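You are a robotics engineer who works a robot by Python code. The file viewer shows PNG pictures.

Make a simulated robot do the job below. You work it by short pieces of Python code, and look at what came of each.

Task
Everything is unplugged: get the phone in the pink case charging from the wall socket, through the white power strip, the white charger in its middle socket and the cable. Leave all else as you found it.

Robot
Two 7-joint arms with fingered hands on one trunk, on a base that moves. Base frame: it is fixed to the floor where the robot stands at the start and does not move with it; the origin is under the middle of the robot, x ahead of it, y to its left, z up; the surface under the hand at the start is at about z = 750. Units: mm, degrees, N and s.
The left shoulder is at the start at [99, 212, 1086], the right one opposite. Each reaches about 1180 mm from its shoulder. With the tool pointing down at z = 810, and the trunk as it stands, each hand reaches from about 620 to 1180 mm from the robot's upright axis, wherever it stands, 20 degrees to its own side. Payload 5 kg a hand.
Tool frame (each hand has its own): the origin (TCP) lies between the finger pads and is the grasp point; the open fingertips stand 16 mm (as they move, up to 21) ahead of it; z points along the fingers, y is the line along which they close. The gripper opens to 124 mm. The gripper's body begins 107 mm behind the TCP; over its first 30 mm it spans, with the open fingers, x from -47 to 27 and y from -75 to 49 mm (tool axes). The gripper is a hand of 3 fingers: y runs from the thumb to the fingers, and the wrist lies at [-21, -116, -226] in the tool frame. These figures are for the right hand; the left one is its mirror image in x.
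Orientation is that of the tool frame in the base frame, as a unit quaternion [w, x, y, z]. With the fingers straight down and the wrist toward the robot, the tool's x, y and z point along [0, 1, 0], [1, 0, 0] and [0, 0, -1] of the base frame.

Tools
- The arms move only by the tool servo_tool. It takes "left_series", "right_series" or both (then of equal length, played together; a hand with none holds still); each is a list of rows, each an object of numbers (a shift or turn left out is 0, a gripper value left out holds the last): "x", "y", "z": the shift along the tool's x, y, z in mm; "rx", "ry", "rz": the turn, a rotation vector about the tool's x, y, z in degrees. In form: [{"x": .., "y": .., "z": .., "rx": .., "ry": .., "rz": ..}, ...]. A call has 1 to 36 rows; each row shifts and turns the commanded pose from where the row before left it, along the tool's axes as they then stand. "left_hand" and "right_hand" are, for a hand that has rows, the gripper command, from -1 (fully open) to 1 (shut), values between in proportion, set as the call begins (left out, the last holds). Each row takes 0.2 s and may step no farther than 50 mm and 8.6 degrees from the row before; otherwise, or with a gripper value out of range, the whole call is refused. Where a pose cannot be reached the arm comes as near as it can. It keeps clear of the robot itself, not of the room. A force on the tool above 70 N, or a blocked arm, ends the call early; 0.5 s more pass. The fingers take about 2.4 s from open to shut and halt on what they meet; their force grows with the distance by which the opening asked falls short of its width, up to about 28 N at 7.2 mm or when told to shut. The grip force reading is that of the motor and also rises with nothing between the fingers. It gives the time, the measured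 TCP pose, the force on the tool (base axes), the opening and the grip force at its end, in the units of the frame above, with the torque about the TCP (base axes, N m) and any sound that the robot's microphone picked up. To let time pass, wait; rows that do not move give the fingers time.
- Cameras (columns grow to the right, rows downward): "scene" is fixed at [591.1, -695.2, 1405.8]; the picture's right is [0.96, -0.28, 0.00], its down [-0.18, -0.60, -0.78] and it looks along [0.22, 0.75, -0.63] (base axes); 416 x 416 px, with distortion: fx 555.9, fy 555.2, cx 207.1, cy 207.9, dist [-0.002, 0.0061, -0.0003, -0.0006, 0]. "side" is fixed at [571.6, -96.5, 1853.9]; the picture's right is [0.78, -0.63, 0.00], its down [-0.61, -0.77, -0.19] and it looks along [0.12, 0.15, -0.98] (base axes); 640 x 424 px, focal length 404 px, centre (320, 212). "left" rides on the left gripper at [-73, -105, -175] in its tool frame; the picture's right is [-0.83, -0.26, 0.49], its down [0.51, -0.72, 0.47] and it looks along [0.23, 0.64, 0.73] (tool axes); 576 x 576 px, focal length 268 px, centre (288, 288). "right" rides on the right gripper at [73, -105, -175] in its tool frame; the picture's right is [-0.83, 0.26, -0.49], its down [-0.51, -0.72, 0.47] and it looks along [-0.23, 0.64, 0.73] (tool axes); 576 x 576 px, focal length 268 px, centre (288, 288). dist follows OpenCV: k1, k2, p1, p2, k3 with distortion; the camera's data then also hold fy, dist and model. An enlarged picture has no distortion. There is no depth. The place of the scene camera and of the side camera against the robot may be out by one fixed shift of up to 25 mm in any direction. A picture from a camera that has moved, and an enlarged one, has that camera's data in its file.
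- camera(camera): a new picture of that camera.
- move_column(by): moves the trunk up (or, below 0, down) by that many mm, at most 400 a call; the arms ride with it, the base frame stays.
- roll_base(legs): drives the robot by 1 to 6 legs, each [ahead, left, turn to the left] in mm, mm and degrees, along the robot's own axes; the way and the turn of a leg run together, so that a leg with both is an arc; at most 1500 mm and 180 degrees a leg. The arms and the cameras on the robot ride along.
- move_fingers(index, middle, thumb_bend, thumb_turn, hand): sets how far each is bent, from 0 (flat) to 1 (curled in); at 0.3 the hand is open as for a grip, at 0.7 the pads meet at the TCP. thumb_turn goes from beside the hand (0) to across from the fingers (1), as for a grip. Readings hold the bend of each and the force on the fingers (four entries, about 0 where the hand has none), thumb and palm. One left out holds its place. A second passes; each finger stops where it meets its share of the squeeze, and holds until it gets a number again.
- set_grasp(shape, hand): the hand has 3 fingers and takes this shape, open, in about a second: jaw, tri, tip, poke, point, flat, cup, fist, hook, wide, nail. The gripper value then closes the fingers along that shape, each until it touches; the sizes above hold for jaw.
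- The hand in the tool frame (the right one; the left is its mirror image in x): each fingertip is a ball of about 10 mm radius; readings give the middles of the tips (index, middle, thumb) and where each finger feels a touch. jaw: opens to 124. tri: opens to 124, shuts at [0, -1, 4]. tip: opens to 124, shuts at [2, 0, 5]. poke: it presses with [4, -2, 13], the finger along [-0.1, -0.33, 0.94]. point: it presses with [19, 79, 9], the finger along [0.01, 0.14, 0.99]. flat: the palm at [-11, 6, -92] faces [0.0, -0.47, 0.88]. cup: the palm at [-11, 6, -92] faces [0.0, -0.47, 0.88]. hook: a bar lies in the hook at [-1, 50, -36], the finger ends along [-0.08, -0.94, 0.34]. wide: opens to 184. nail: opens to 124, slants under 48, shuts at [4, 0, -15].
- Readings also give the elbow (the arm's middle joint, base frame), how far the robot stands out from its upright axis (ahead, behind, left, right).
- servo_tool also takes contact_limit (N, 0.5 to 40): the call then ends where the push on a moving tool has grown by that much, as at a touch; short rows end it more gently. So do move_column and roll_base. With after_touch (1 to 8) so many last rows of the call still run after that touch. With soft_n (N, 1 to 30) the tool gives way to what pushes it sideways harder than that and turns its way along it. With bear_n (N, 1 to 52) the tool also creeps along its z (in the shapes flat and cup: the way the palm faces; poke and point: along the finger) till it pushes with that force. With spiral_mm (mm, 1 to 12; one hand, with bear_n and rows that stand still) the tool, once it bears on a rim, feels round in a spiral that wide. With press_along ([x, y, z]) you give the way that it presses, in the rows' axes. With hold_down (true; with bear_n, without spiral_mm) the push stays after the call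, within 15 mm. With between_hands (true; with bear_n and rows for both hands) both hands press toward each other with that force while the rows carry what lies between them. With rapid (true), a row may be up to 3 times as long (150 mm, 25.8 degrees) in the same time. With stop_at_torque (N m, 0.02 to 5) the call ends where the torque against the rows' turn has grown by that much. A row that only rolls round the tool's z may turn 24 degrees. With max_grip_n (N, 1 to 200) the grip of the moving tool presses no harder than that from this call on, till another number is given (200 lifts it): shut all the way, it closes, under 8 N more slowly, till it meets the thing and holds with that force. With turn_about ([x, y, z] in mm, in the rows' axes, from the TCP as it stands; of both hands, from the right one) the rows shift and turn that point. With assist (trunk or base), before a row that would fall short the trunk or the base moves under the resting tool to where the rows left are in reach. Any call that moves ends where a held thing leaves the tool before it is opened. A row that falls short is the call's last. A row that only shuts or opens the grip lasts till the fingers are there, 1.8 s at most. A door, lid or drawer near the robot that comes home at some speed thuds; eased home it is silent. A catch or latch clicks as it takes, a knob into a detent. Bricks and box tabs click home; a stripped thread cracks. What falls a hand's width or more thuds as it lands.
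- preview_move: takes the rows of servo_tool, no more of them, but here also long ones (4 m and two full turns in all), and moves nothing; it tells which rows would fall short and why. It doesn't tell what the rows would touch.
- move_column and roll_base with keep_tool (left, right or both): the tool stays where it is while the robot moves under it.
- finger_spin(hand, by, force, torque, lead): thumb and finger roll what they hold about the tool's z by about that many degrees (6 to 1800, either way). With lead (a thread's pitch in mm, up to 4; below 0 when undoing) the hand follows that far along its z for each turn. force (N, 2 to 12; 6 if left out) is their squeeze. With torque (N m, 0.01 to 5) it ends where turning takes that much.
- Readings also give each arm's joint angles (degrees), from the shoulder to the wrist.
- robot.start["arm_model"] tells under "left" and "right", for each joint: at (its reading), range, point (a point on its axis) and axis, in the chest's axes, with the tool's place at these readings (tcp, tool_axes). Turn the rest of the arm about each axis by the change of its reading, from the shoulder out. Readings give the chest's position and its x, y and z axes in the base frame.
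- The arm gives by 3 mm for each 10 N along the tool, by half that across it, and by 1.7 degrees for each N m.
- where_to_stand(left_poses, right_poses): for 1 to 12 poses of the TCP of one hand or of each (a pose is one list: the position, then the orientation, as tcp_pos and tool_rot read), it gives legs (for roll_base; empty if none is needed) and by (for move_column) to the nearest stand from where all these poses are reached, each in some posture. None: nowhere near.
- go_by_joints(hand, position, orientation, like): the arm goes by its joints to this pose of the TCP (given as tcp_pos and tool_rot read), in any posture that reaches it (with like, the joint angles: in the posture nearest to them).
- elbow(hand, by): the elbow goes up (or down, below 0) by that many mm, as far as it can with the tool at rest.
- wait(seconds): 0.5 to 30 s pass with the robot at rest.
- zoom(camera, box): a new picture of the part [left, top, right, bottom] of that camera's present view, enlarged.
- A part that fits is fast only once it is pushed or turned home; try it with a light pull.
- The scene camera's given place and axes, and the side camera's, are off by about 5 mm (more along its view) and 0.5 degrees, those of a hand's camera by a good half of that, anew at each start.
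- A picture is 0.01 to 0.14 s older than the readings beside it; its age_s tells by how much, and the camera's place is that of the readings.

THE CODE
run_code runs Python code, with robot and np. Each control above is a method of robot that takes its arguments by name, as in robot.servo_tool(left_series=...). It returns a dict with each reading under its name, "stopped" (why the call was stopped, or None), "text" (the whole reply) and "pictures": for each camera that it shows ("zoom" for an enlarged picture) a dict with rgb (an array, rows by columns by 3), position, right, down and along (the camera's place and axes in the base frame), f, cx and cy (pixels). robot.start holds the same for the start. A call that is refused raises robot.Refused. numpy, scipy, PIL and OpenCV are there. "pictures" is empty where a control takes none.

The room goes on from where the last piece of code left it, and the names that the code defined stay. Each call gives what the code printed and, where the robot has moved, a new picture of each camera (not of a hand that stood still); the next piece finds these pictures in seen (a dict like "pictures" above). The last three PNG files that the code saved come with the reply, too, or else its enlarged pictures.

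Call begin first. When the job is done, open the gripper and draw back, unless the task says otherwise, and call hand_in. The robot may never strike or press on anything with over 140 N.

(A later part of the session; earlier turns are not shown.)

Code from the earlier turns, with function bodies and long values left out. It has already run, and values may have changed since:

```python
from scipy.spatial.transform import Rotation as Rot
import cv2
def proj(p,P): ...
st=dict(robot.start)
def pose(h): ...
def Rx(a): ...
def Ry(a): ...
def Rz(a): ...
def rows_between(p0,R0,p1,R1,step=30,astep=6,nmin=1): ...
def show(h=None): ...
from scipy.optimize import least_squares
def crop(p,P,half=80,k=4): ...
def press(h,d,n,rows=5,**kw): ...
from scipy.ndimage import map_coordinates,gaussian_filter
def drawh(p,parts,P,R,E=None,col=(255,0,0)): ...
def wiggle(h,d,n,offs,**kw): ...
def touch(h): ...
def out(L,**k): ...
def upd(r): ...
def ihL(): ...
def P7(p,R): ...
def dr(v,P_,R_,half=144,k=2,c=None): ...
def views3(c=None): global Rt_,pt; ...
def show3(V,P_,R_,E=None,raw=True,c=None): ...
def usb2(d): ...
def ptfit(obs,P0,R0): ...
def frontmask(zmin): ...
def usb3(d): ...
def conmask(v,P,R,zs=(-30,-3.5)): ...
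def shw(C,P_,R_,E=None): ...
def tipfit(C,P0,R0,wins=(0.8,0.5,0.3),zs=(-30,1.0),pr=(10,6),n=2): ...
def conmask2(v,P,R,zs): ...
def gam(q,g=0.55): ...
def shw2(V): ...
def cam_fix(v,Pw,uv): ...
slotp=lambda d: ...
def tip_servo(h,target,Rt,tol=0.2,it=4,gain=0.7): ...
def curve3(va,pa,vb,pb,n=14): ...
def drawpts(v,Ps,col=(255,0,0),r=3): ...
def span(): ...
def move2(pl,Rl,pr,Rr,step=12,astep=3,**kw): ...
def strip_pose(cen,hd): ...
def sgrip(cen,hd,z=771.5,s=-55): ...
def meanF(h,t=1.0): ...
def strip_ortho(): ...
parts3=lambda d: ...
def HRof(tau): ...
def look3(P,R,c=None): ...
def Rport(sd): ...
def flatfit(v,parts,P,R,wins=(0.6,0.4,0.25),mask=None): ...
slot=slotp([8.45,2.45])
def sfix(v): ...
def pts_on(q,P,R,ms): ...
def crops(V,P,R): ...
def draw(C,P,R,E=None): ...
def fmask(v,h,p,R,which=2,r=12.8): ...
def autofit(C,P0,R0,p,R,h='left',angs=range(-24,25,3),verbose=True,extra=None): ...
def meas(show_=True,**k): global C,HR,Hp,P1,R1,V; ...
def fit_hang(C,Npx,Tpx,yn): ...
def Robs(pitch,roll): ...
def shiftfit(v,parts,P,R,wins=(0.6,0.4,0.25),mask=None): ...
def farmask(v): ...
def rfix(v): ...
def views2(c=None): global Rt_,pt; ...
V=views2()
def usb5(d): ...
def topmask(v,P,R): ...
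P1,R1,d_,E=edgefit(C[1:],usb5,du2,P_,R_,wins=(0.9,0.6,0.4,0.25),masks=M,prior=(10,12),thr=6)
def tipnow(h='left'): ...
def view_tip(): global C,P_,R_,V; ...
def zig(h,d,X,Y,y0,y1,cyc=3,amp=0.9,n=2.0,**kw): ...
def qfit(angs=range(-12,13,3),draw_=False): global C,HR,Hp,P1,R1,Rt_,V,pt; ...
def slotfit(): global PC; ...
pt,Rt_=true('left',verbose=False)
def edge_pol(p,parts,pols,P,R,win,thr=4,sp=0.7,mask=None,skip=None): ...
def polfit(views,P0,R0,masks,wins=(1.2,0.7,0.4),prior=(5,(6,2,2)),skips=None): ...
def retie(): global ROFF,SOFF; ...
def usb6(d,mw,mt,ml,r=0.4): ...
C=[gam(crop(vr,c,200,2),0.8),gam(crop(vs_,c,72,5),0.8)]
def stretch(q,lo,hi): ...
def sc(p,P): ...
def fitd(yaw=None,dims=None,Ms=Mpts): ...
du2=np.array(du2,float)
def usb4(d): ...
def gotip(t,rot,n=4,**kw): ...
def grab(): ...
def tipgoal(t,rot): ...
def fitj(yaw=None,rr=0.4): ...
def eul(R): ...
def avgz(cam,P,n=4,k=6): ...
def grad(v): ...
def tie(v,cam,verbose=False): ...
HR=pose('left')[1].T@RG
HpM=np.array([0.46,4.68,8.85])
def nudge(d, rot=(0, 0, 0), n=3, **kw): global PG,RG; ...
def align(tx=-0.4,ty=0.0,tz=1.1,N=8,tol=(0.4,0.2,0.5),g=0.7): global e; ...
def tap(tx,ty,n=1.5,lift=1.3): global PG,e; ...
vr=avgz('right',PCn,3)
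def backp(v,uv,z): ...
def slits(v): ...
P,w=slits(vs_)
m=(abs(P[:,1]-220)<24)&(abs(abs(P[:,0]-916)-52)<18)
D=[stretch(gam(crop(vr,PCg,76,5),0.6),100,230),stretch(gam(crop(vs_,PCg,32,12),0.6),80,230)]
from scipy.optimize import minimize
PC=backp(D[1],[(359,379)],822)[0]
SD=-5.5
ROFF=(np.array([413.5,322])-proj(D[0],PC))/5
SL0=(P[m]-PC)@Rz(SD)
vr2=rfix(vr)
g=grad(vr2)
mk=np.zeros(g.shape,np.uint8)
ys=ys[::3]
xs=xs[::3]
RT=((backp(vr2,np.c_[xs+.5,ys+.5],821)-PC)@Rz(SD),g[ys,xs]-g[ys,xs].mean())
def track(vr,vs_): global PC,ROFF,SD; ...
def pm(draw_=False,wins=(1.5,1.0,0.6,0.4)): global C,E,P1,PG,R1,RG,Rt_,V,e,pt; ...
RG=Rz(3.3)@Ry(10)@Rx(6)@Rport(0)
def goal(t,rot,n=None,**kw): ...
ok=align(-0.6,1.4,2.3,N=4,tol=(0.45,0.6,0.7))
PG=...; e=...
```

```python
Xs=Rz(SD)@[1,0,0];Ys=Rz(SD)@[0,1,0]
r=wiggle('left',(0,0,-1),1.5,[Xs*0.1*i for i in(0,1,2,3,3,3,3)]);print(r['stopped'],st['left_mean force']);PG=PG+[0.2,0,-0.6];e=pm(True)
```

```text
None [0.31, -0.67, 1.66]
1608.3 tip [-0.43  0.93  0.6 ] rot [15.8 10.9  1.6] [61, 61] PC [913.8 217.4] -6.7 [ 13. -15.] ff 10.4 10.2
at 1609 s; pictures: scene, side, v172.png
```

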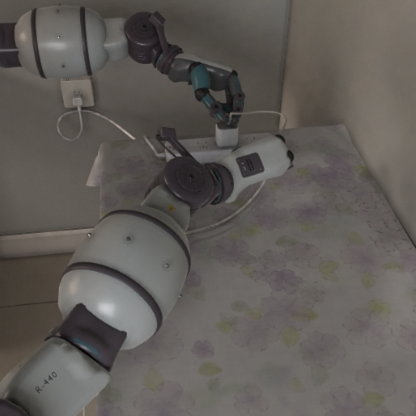

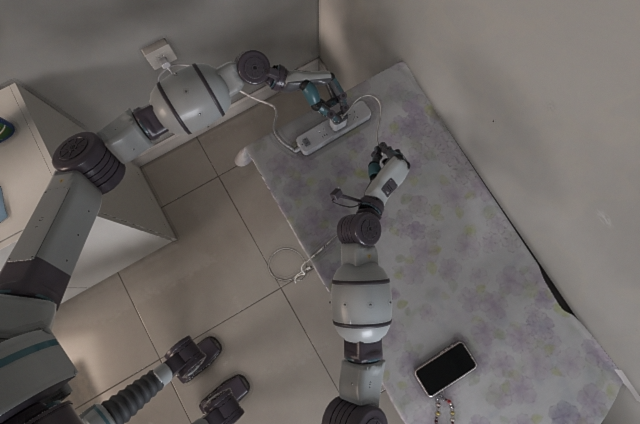

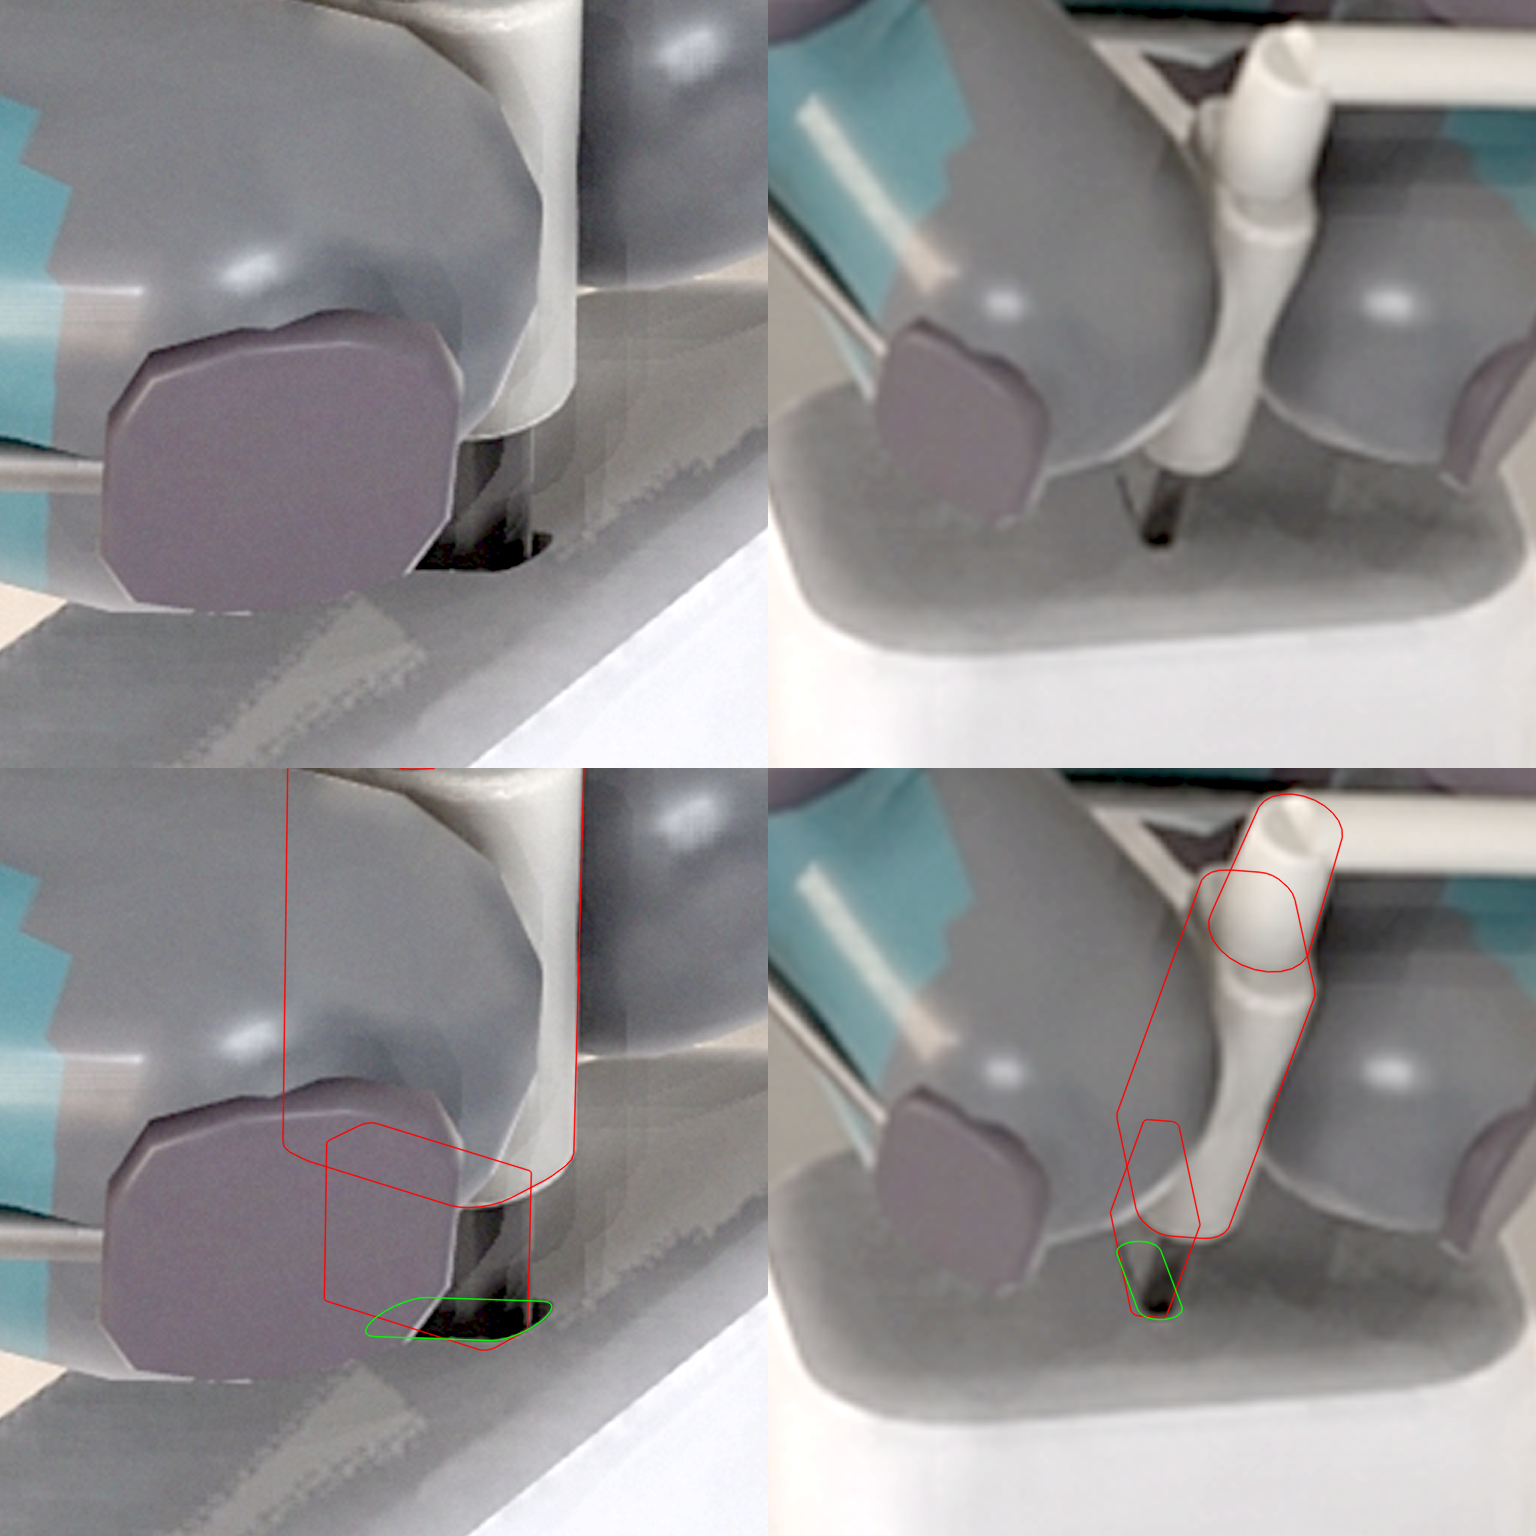

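```python
print(Rz(-SD)@meanF('left',1.0));e=pm()
r=wiggle('left',(0,0,-1),1.5,[Xs*0.2*i for i in(1,2,3,4,4,4)]);print(r['stopped'],Rz(-SD)@st['left_mean force']);PG=PG+[0.3,0,-0.3];e=pm(True)
```

```text
[ 0.15 -0.26  1.41]
1609.8 tip [-0.39  0.98  0.62] rot [16.4 10.8  1.6] [62, 58] PC [913.8 217.5] -6.7 [ 13. -15.] ff 10.5 10.2
None [-0.39 -0.29  1.29]
1612.4 tip [-0.39  1.04  0.52] rot [18.4 11.8  2.2] [61, 60] PC [914.1 217.8] -7.0 [ 13. -14.] ff 9.9 10.8
at 1612 s; pictures: scene, side, v173.png, v174.png
```

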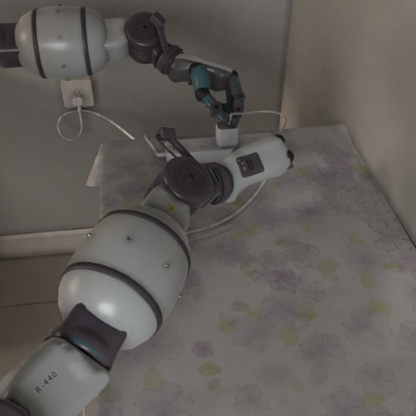

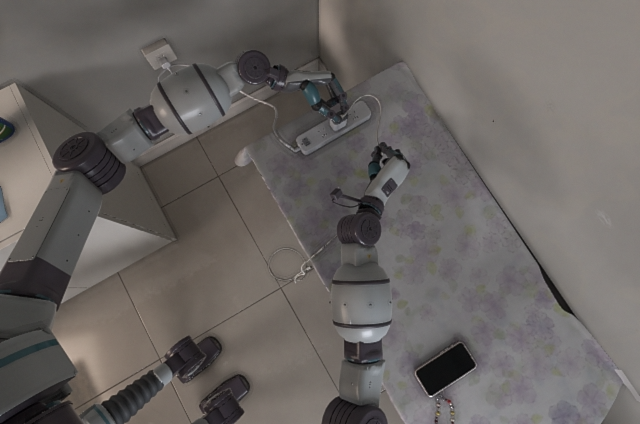

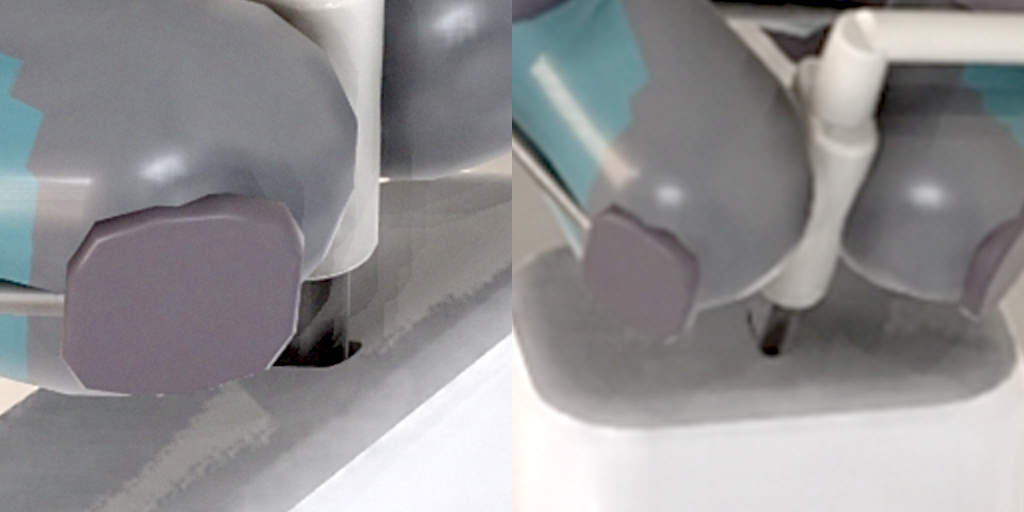

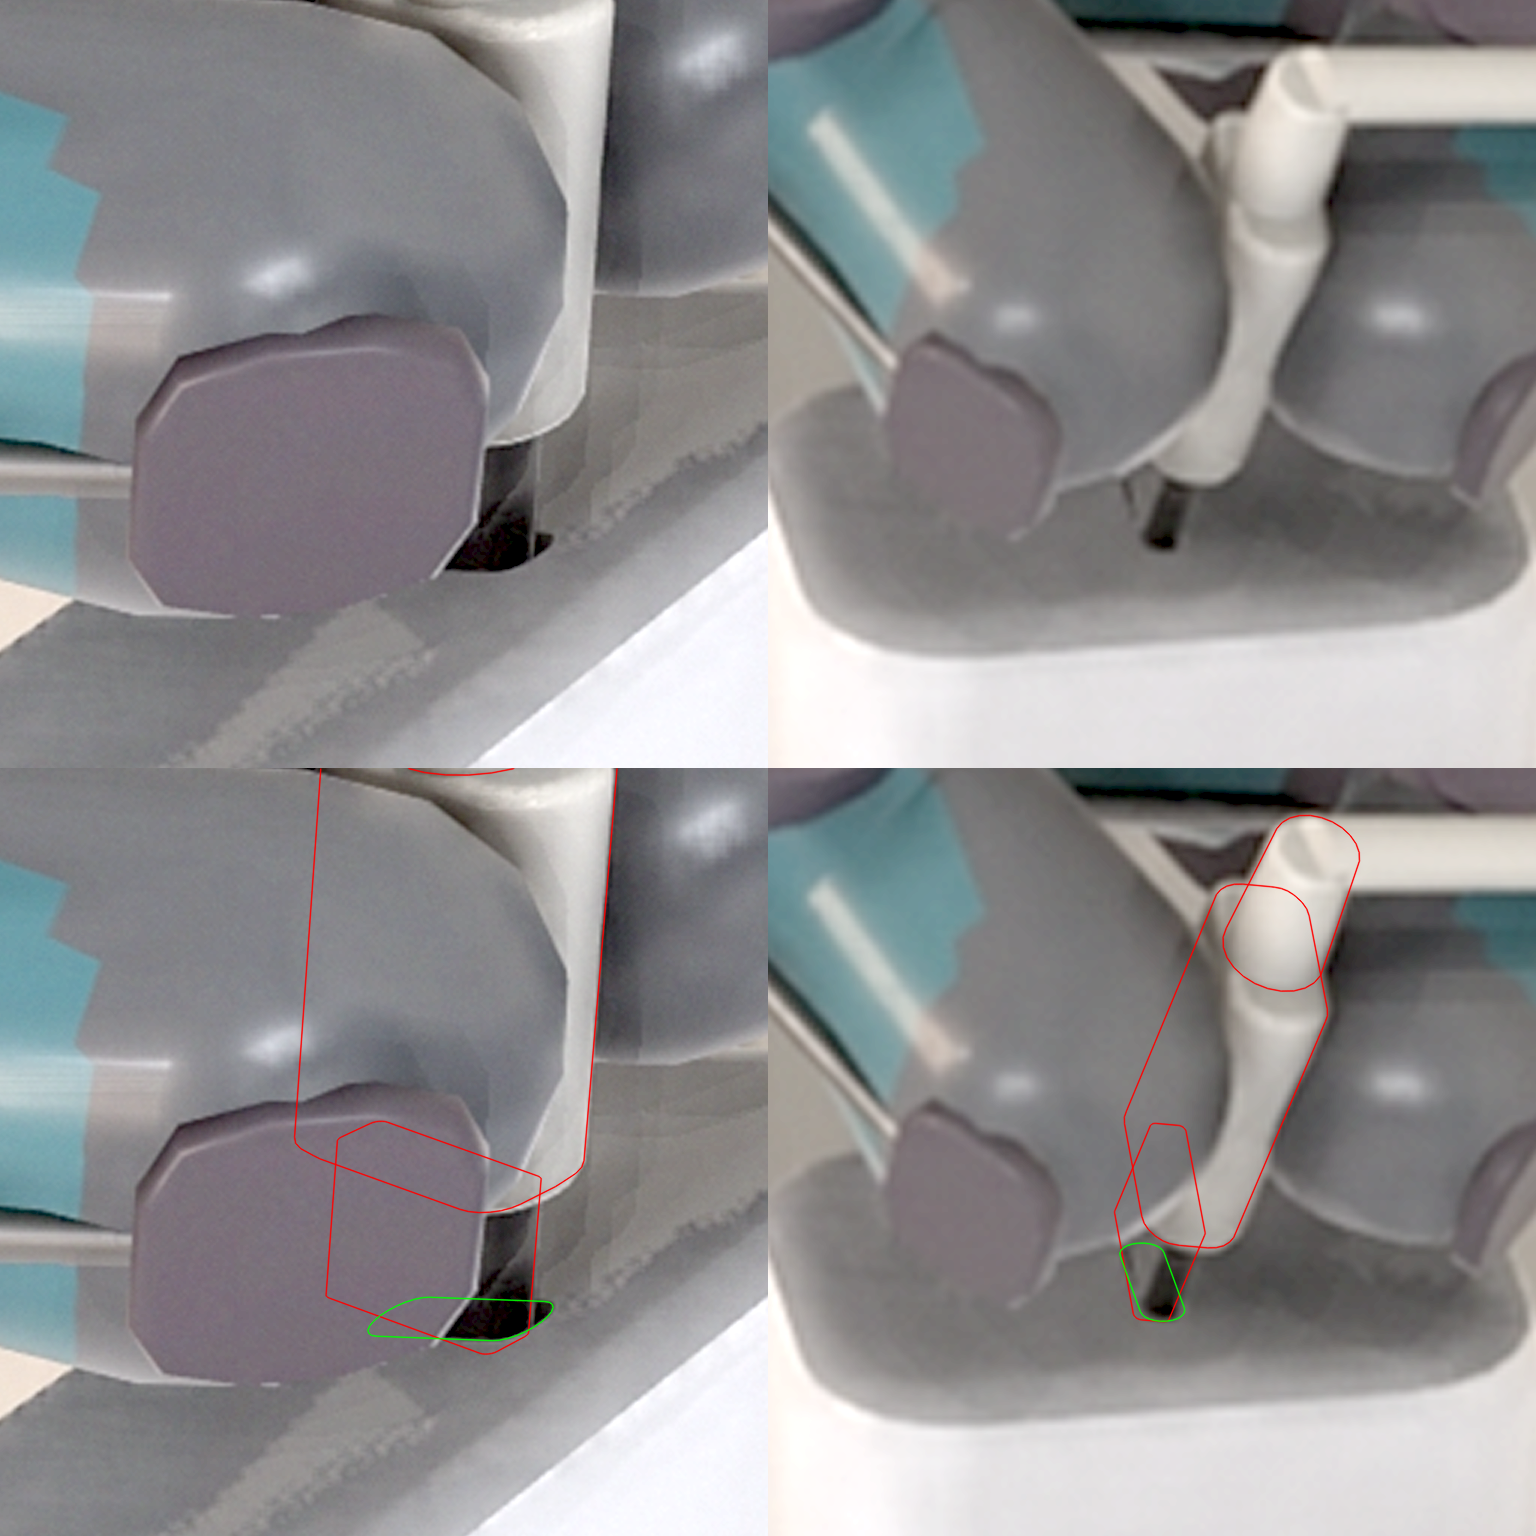

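```python
def bear_turn(d,rv,n_,rows=10,dirn=(0,0,-1),hold=2):
    global PG,RG
    R=pose('left')[1];d=Rz(SD)@np.array(d,float);dR=Rot.from_rotvec(Rz(SD)@np.radians(rv)).as_matrix()
    tip=PG+6.9*RG[:,2];p=PG-R@HpM
    L=rows_between(p,R,tip+d+dR@(p-tip),dR@R,1e5,1e5,nmin=rows)+[{}]*hold
    r=upd(robot.servo_tool(left_series=L,bear_n=n_,press_along=[float(x) for x in R.T@Rz(SD)@np.array(dirn,float)]))
    print('  F',(Rz(-SD)@st['left_mean force']).round(2) if hold>1 else st['left_ft_force'],r['stopped'])
    PG=tip+d+dR@(PG-tip);RG=dR@RG
def rvto(rot):
    Rg=Rz(SD)@Rz(rot[2])@Ry(rot[1])@Rx(rot[0])@Rport(0);return Rz(-SD)@Rot.from_matrix(Rg@RG.T).as_rotvec(degrees=True)
bear_turn((0.2,0,0),rvto((13,4,0)),1.5,rows=8);PG=PG+[0,0,-0.3];e=pm(True)
```

```text
F [-0.48 -0.4   1.2 ] None
1614.6 tip [-0.32  1.2   0.28] rot [14.4  4.1  0.8] [64, 61] PC [914.5 218.2] -7.8 [ 12. -15.] ff 10.1 10.6
at 1615 s; pictures: scene, left, side, v175.png
```

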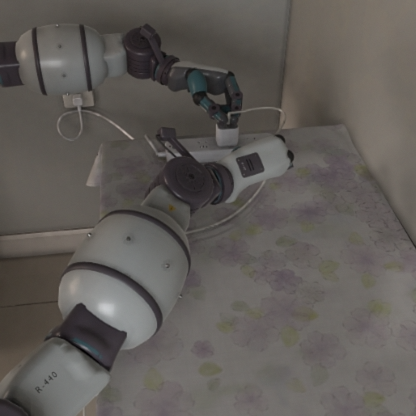

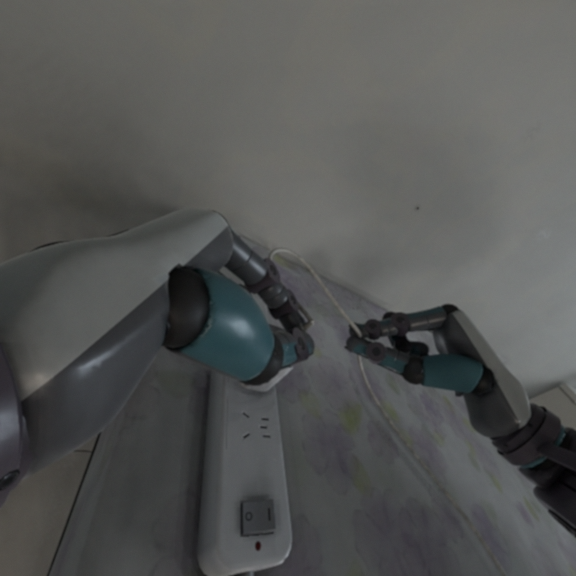

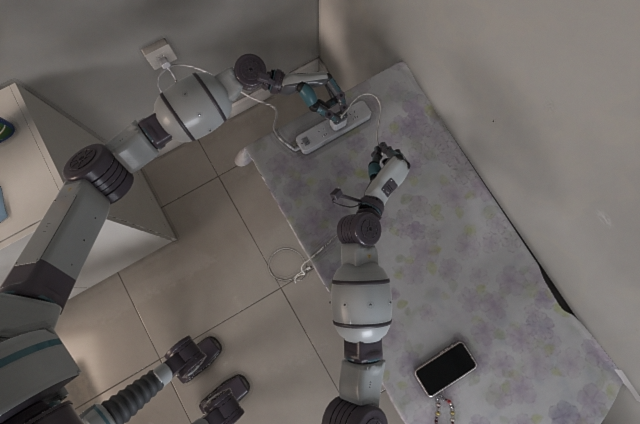

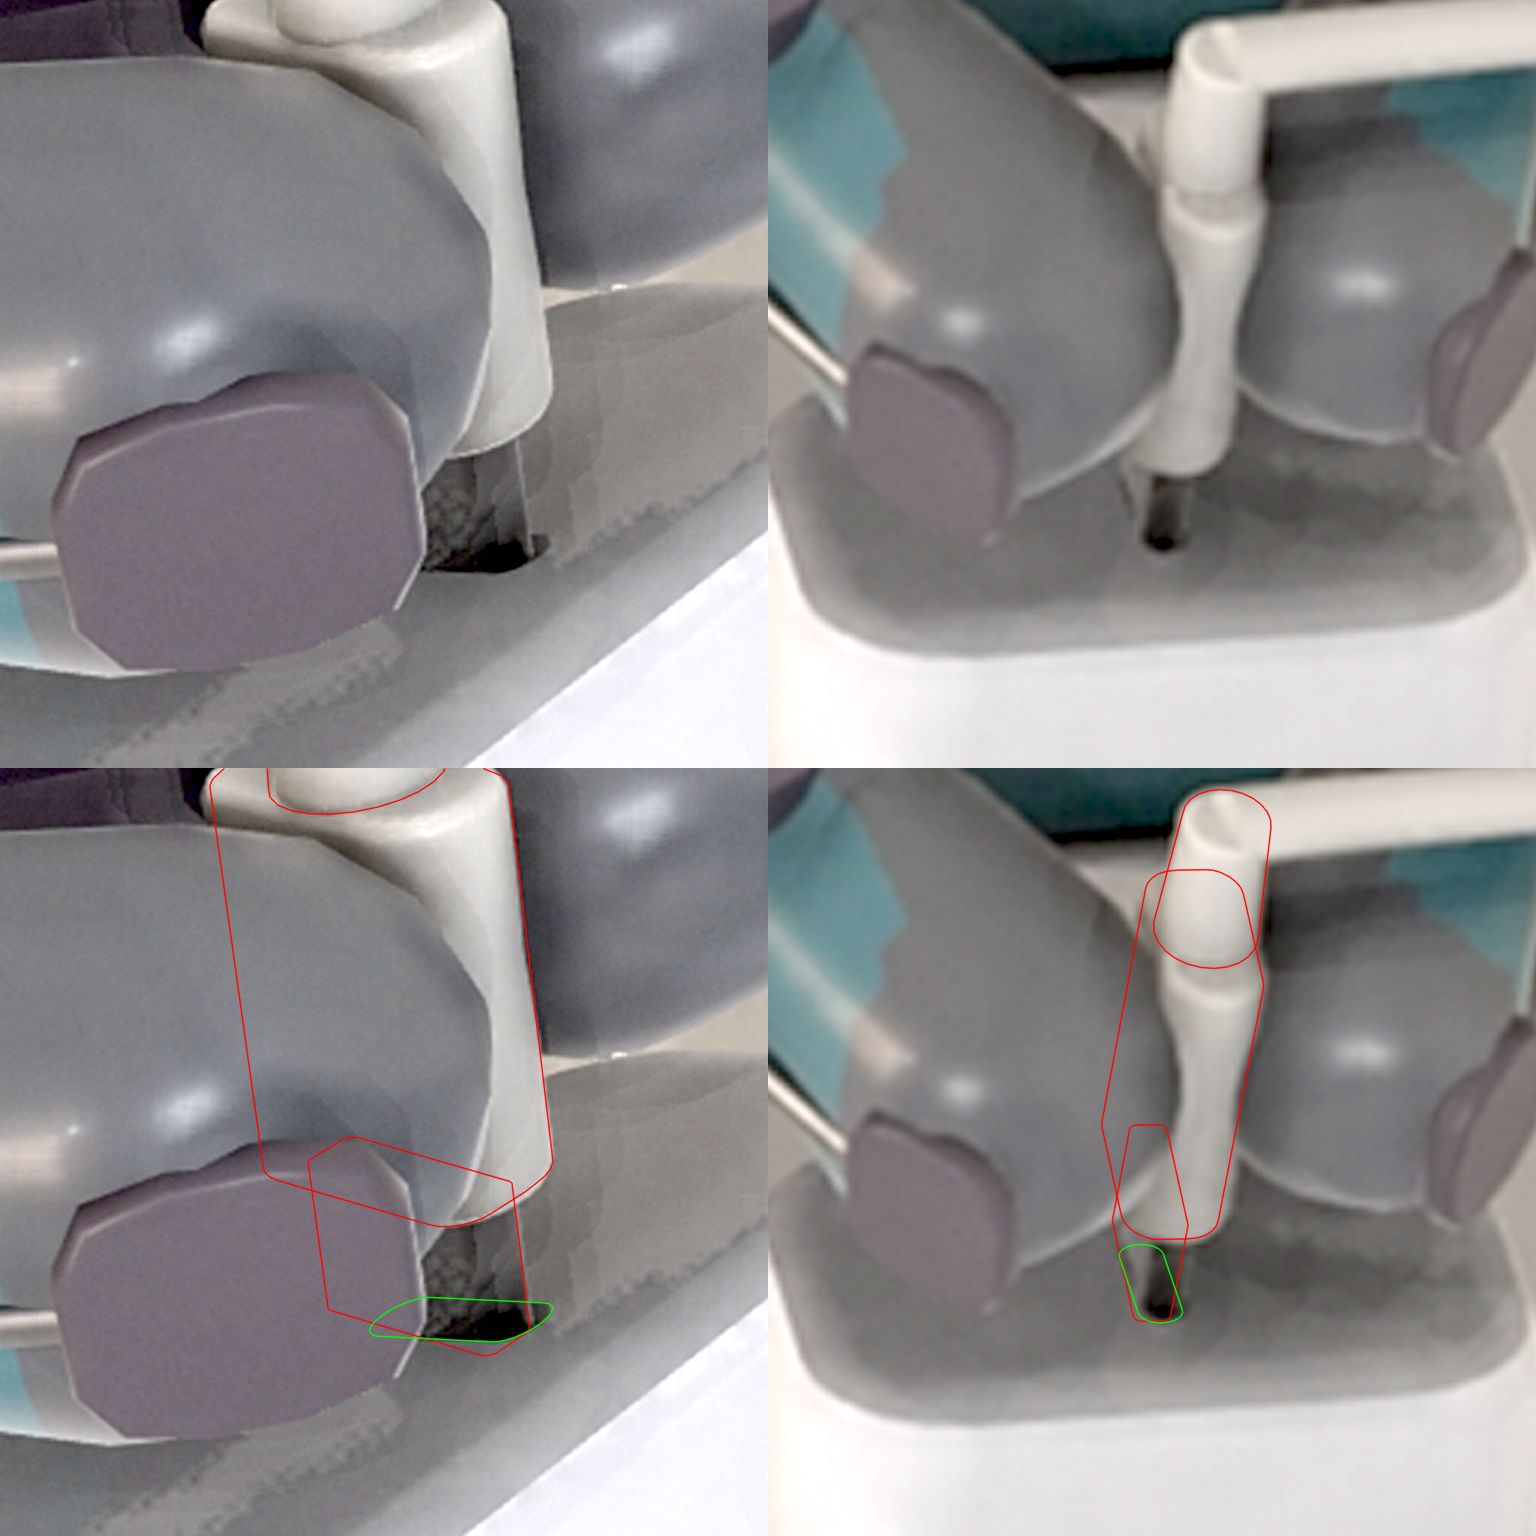

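```python
nudge((-0.25,-1.5,0.35),rvto((13,1,0)),n=5);PG=PG+Rz(SD)@[0.25,0.5,-0.3];print(Rz(-SD)@meanF('left',0.5));e=pm(True)
```

```text
[-0.14  0.75  0.39]
1616.5 tip [-0.42  0.78  0.53] rot [14.3 -0.3  0. ] [60, 52] PC [914.2 218.4] -8.1 [ 12. -15.] ff 10.6 10.3
at 1617 s; pictures: scene, left, side, v176.png
```

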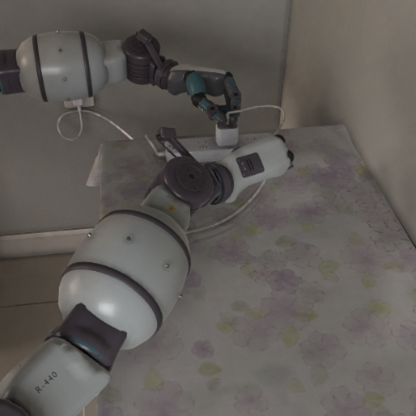

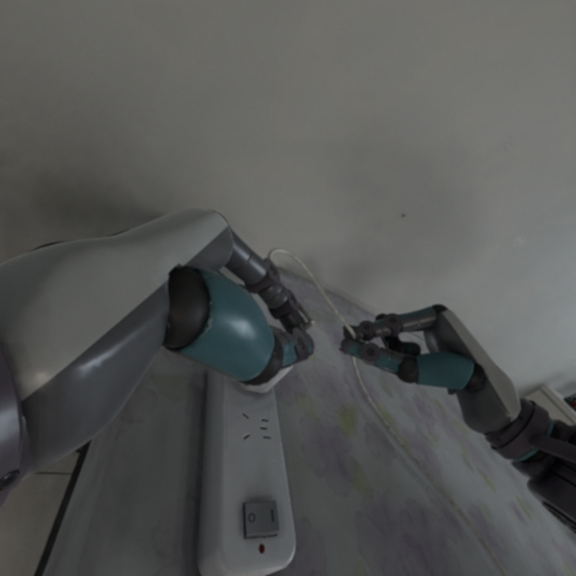

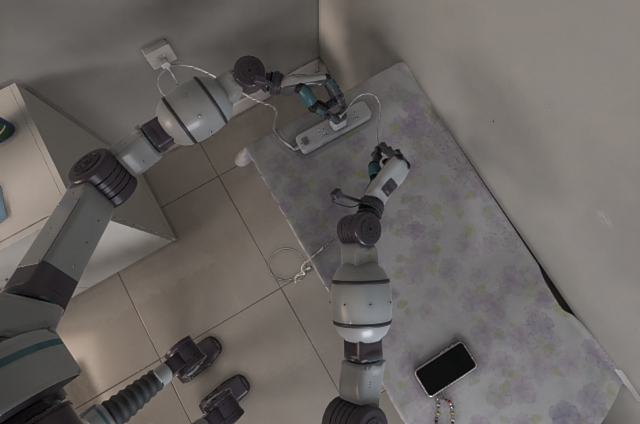

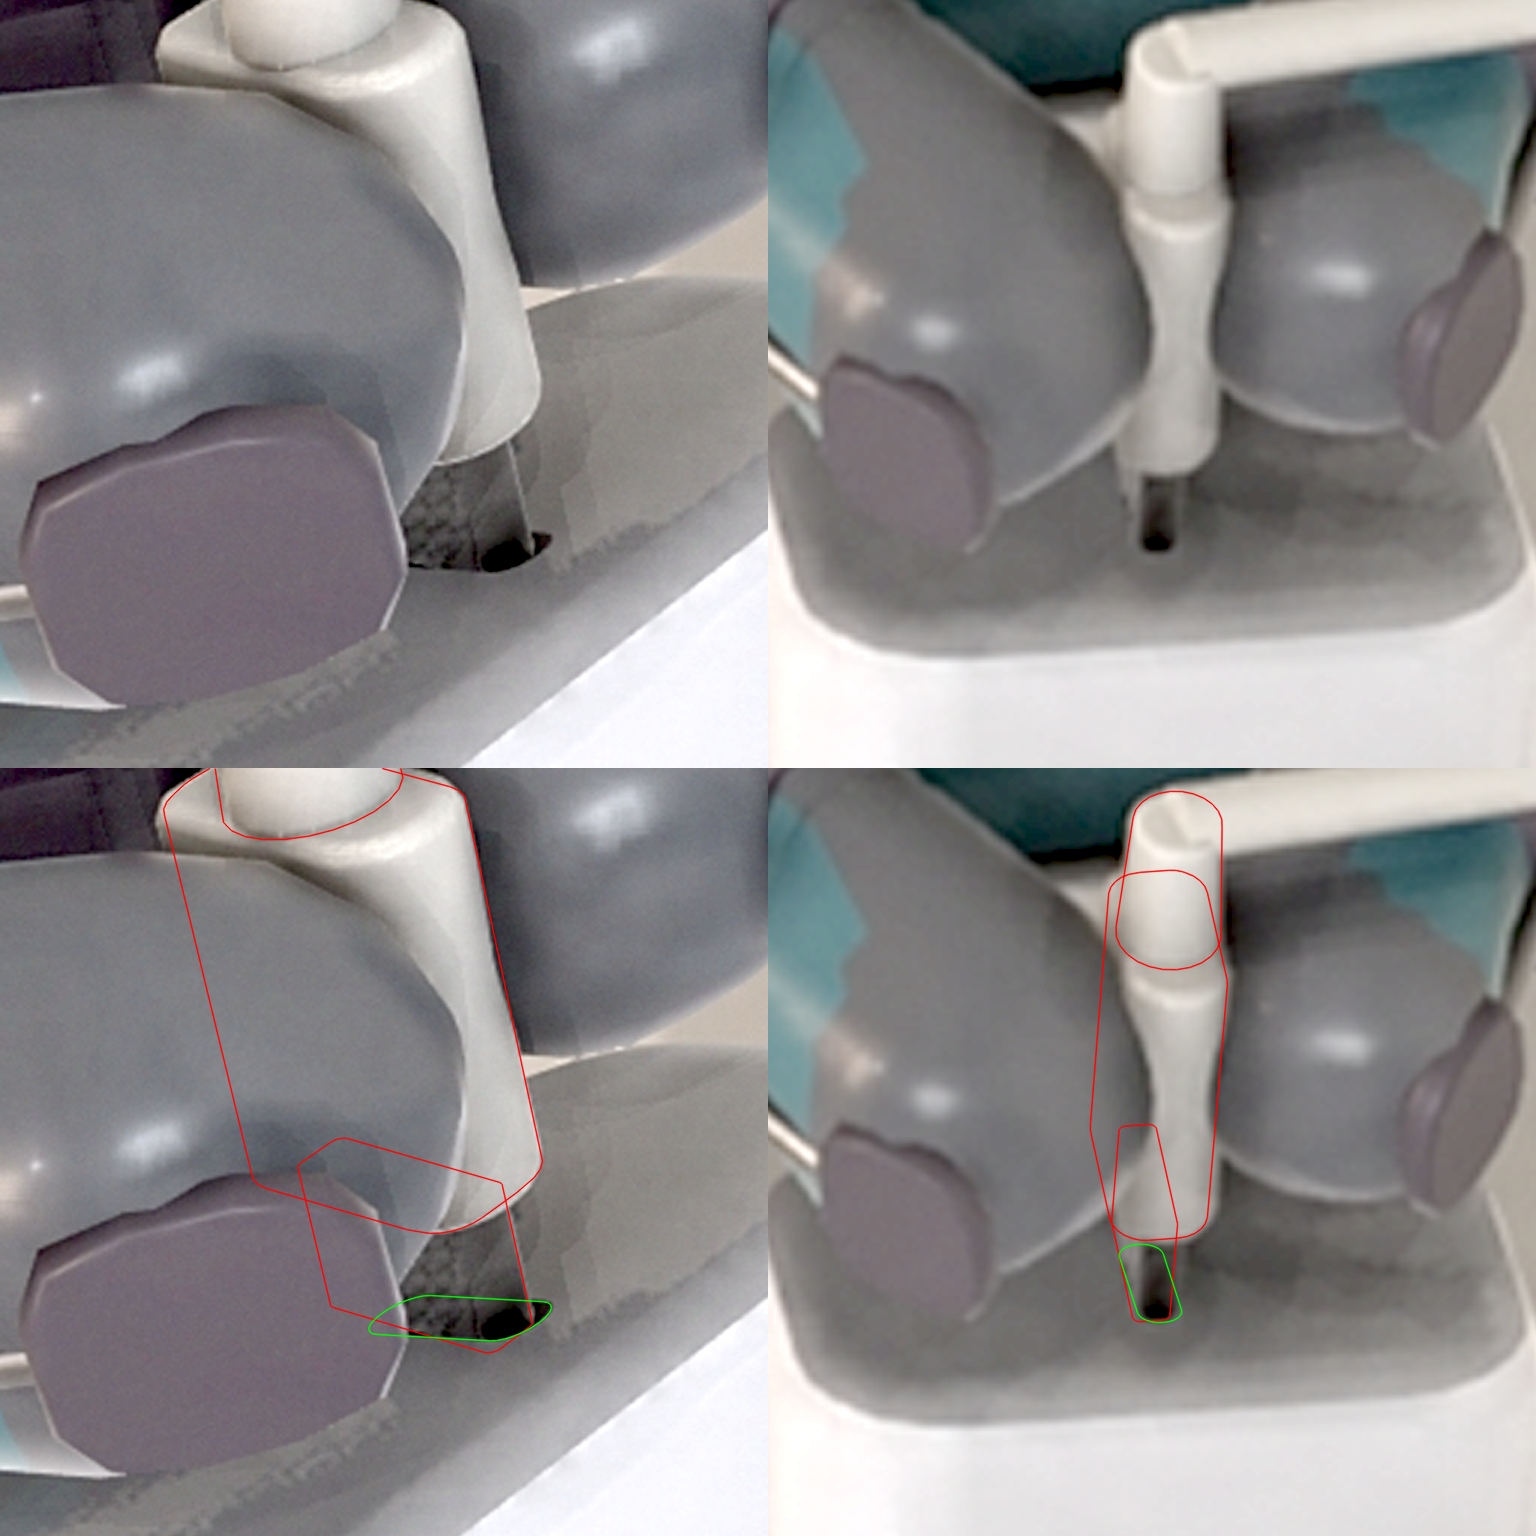

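```python
print(touch('left'))
bear_turn((0,-0.3,0),rvto((7,0,0)),2.5,rows=8,hold=3);PG=PG+[0,0,-0.3];e=pm(True)
```

```text
['left_touch: [[-11.2, 6.4, 3.9], -, [-11.4, 1.3, 3.1]]']
  F [1.   0.43 2.39] None
1618.9 tip [-0.13  1.34 -0.44] rot [ 9.7 -0.7  0.1] [61, 55] PC [913.7 218. ] -8.3 [ 11. -14.] ff 10.9 10.0
at 1619 s; pictures: scene, left, side, v177.png
```

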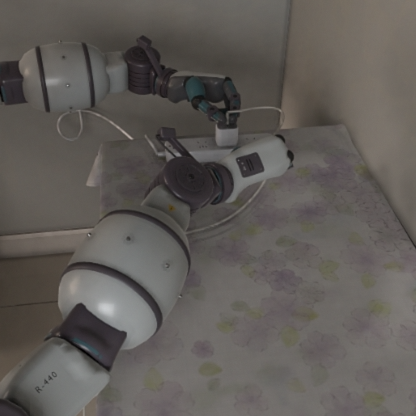

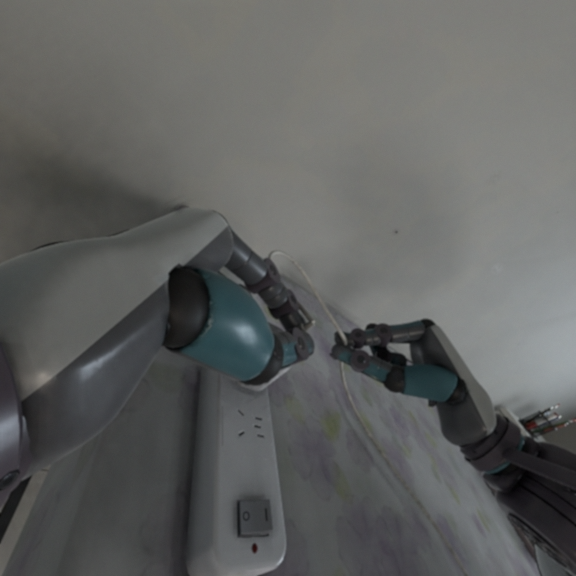

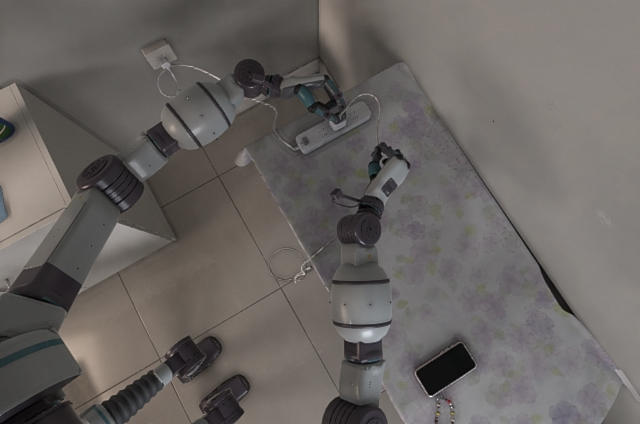

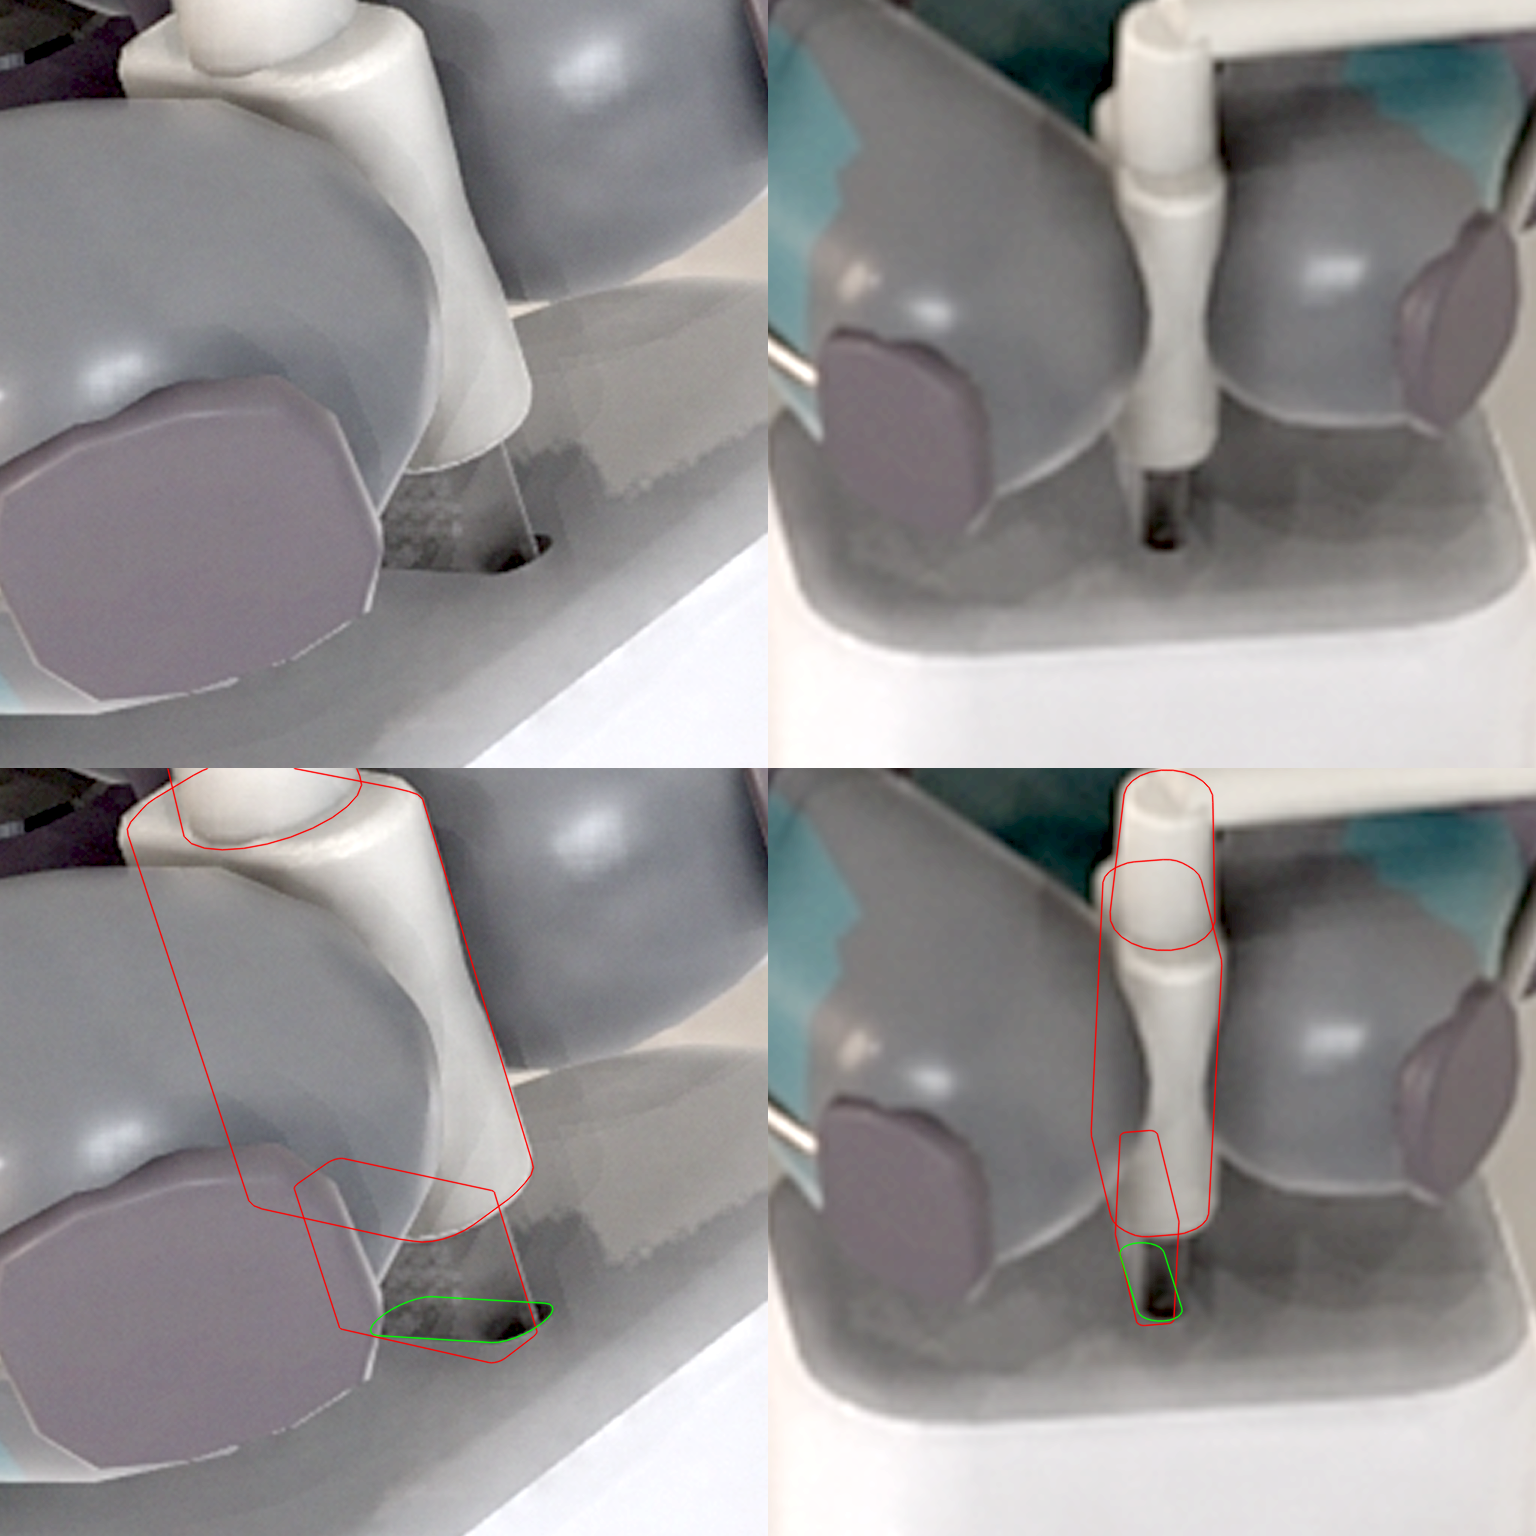

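```python
nudge((0.45,0,0.45),n=2);PG=PG-Rz(SD)@[0.45,0,0.45];print(Rz(-SD)@meanF('left',0.5))
nudge((0,-1.3,0.15),n=3);PG=PG-Rz(SD)@[0,-0.6,0.1];print(Rz(-SD)@meanF('left',0.5));e=pm(True)
```

```text
[-0.16  0.58  0.85]
[-0.08  1.1   0.33]
1621.2 tip [-0.39  0.93 -0.18] rot [10.3  0.2  0.9] [62, 59] PC [914.4 217.9] -8.9 [ 14. -15.] ff 10.6 10.5
at 1621 s; pictures: scene, side, v178.png
```

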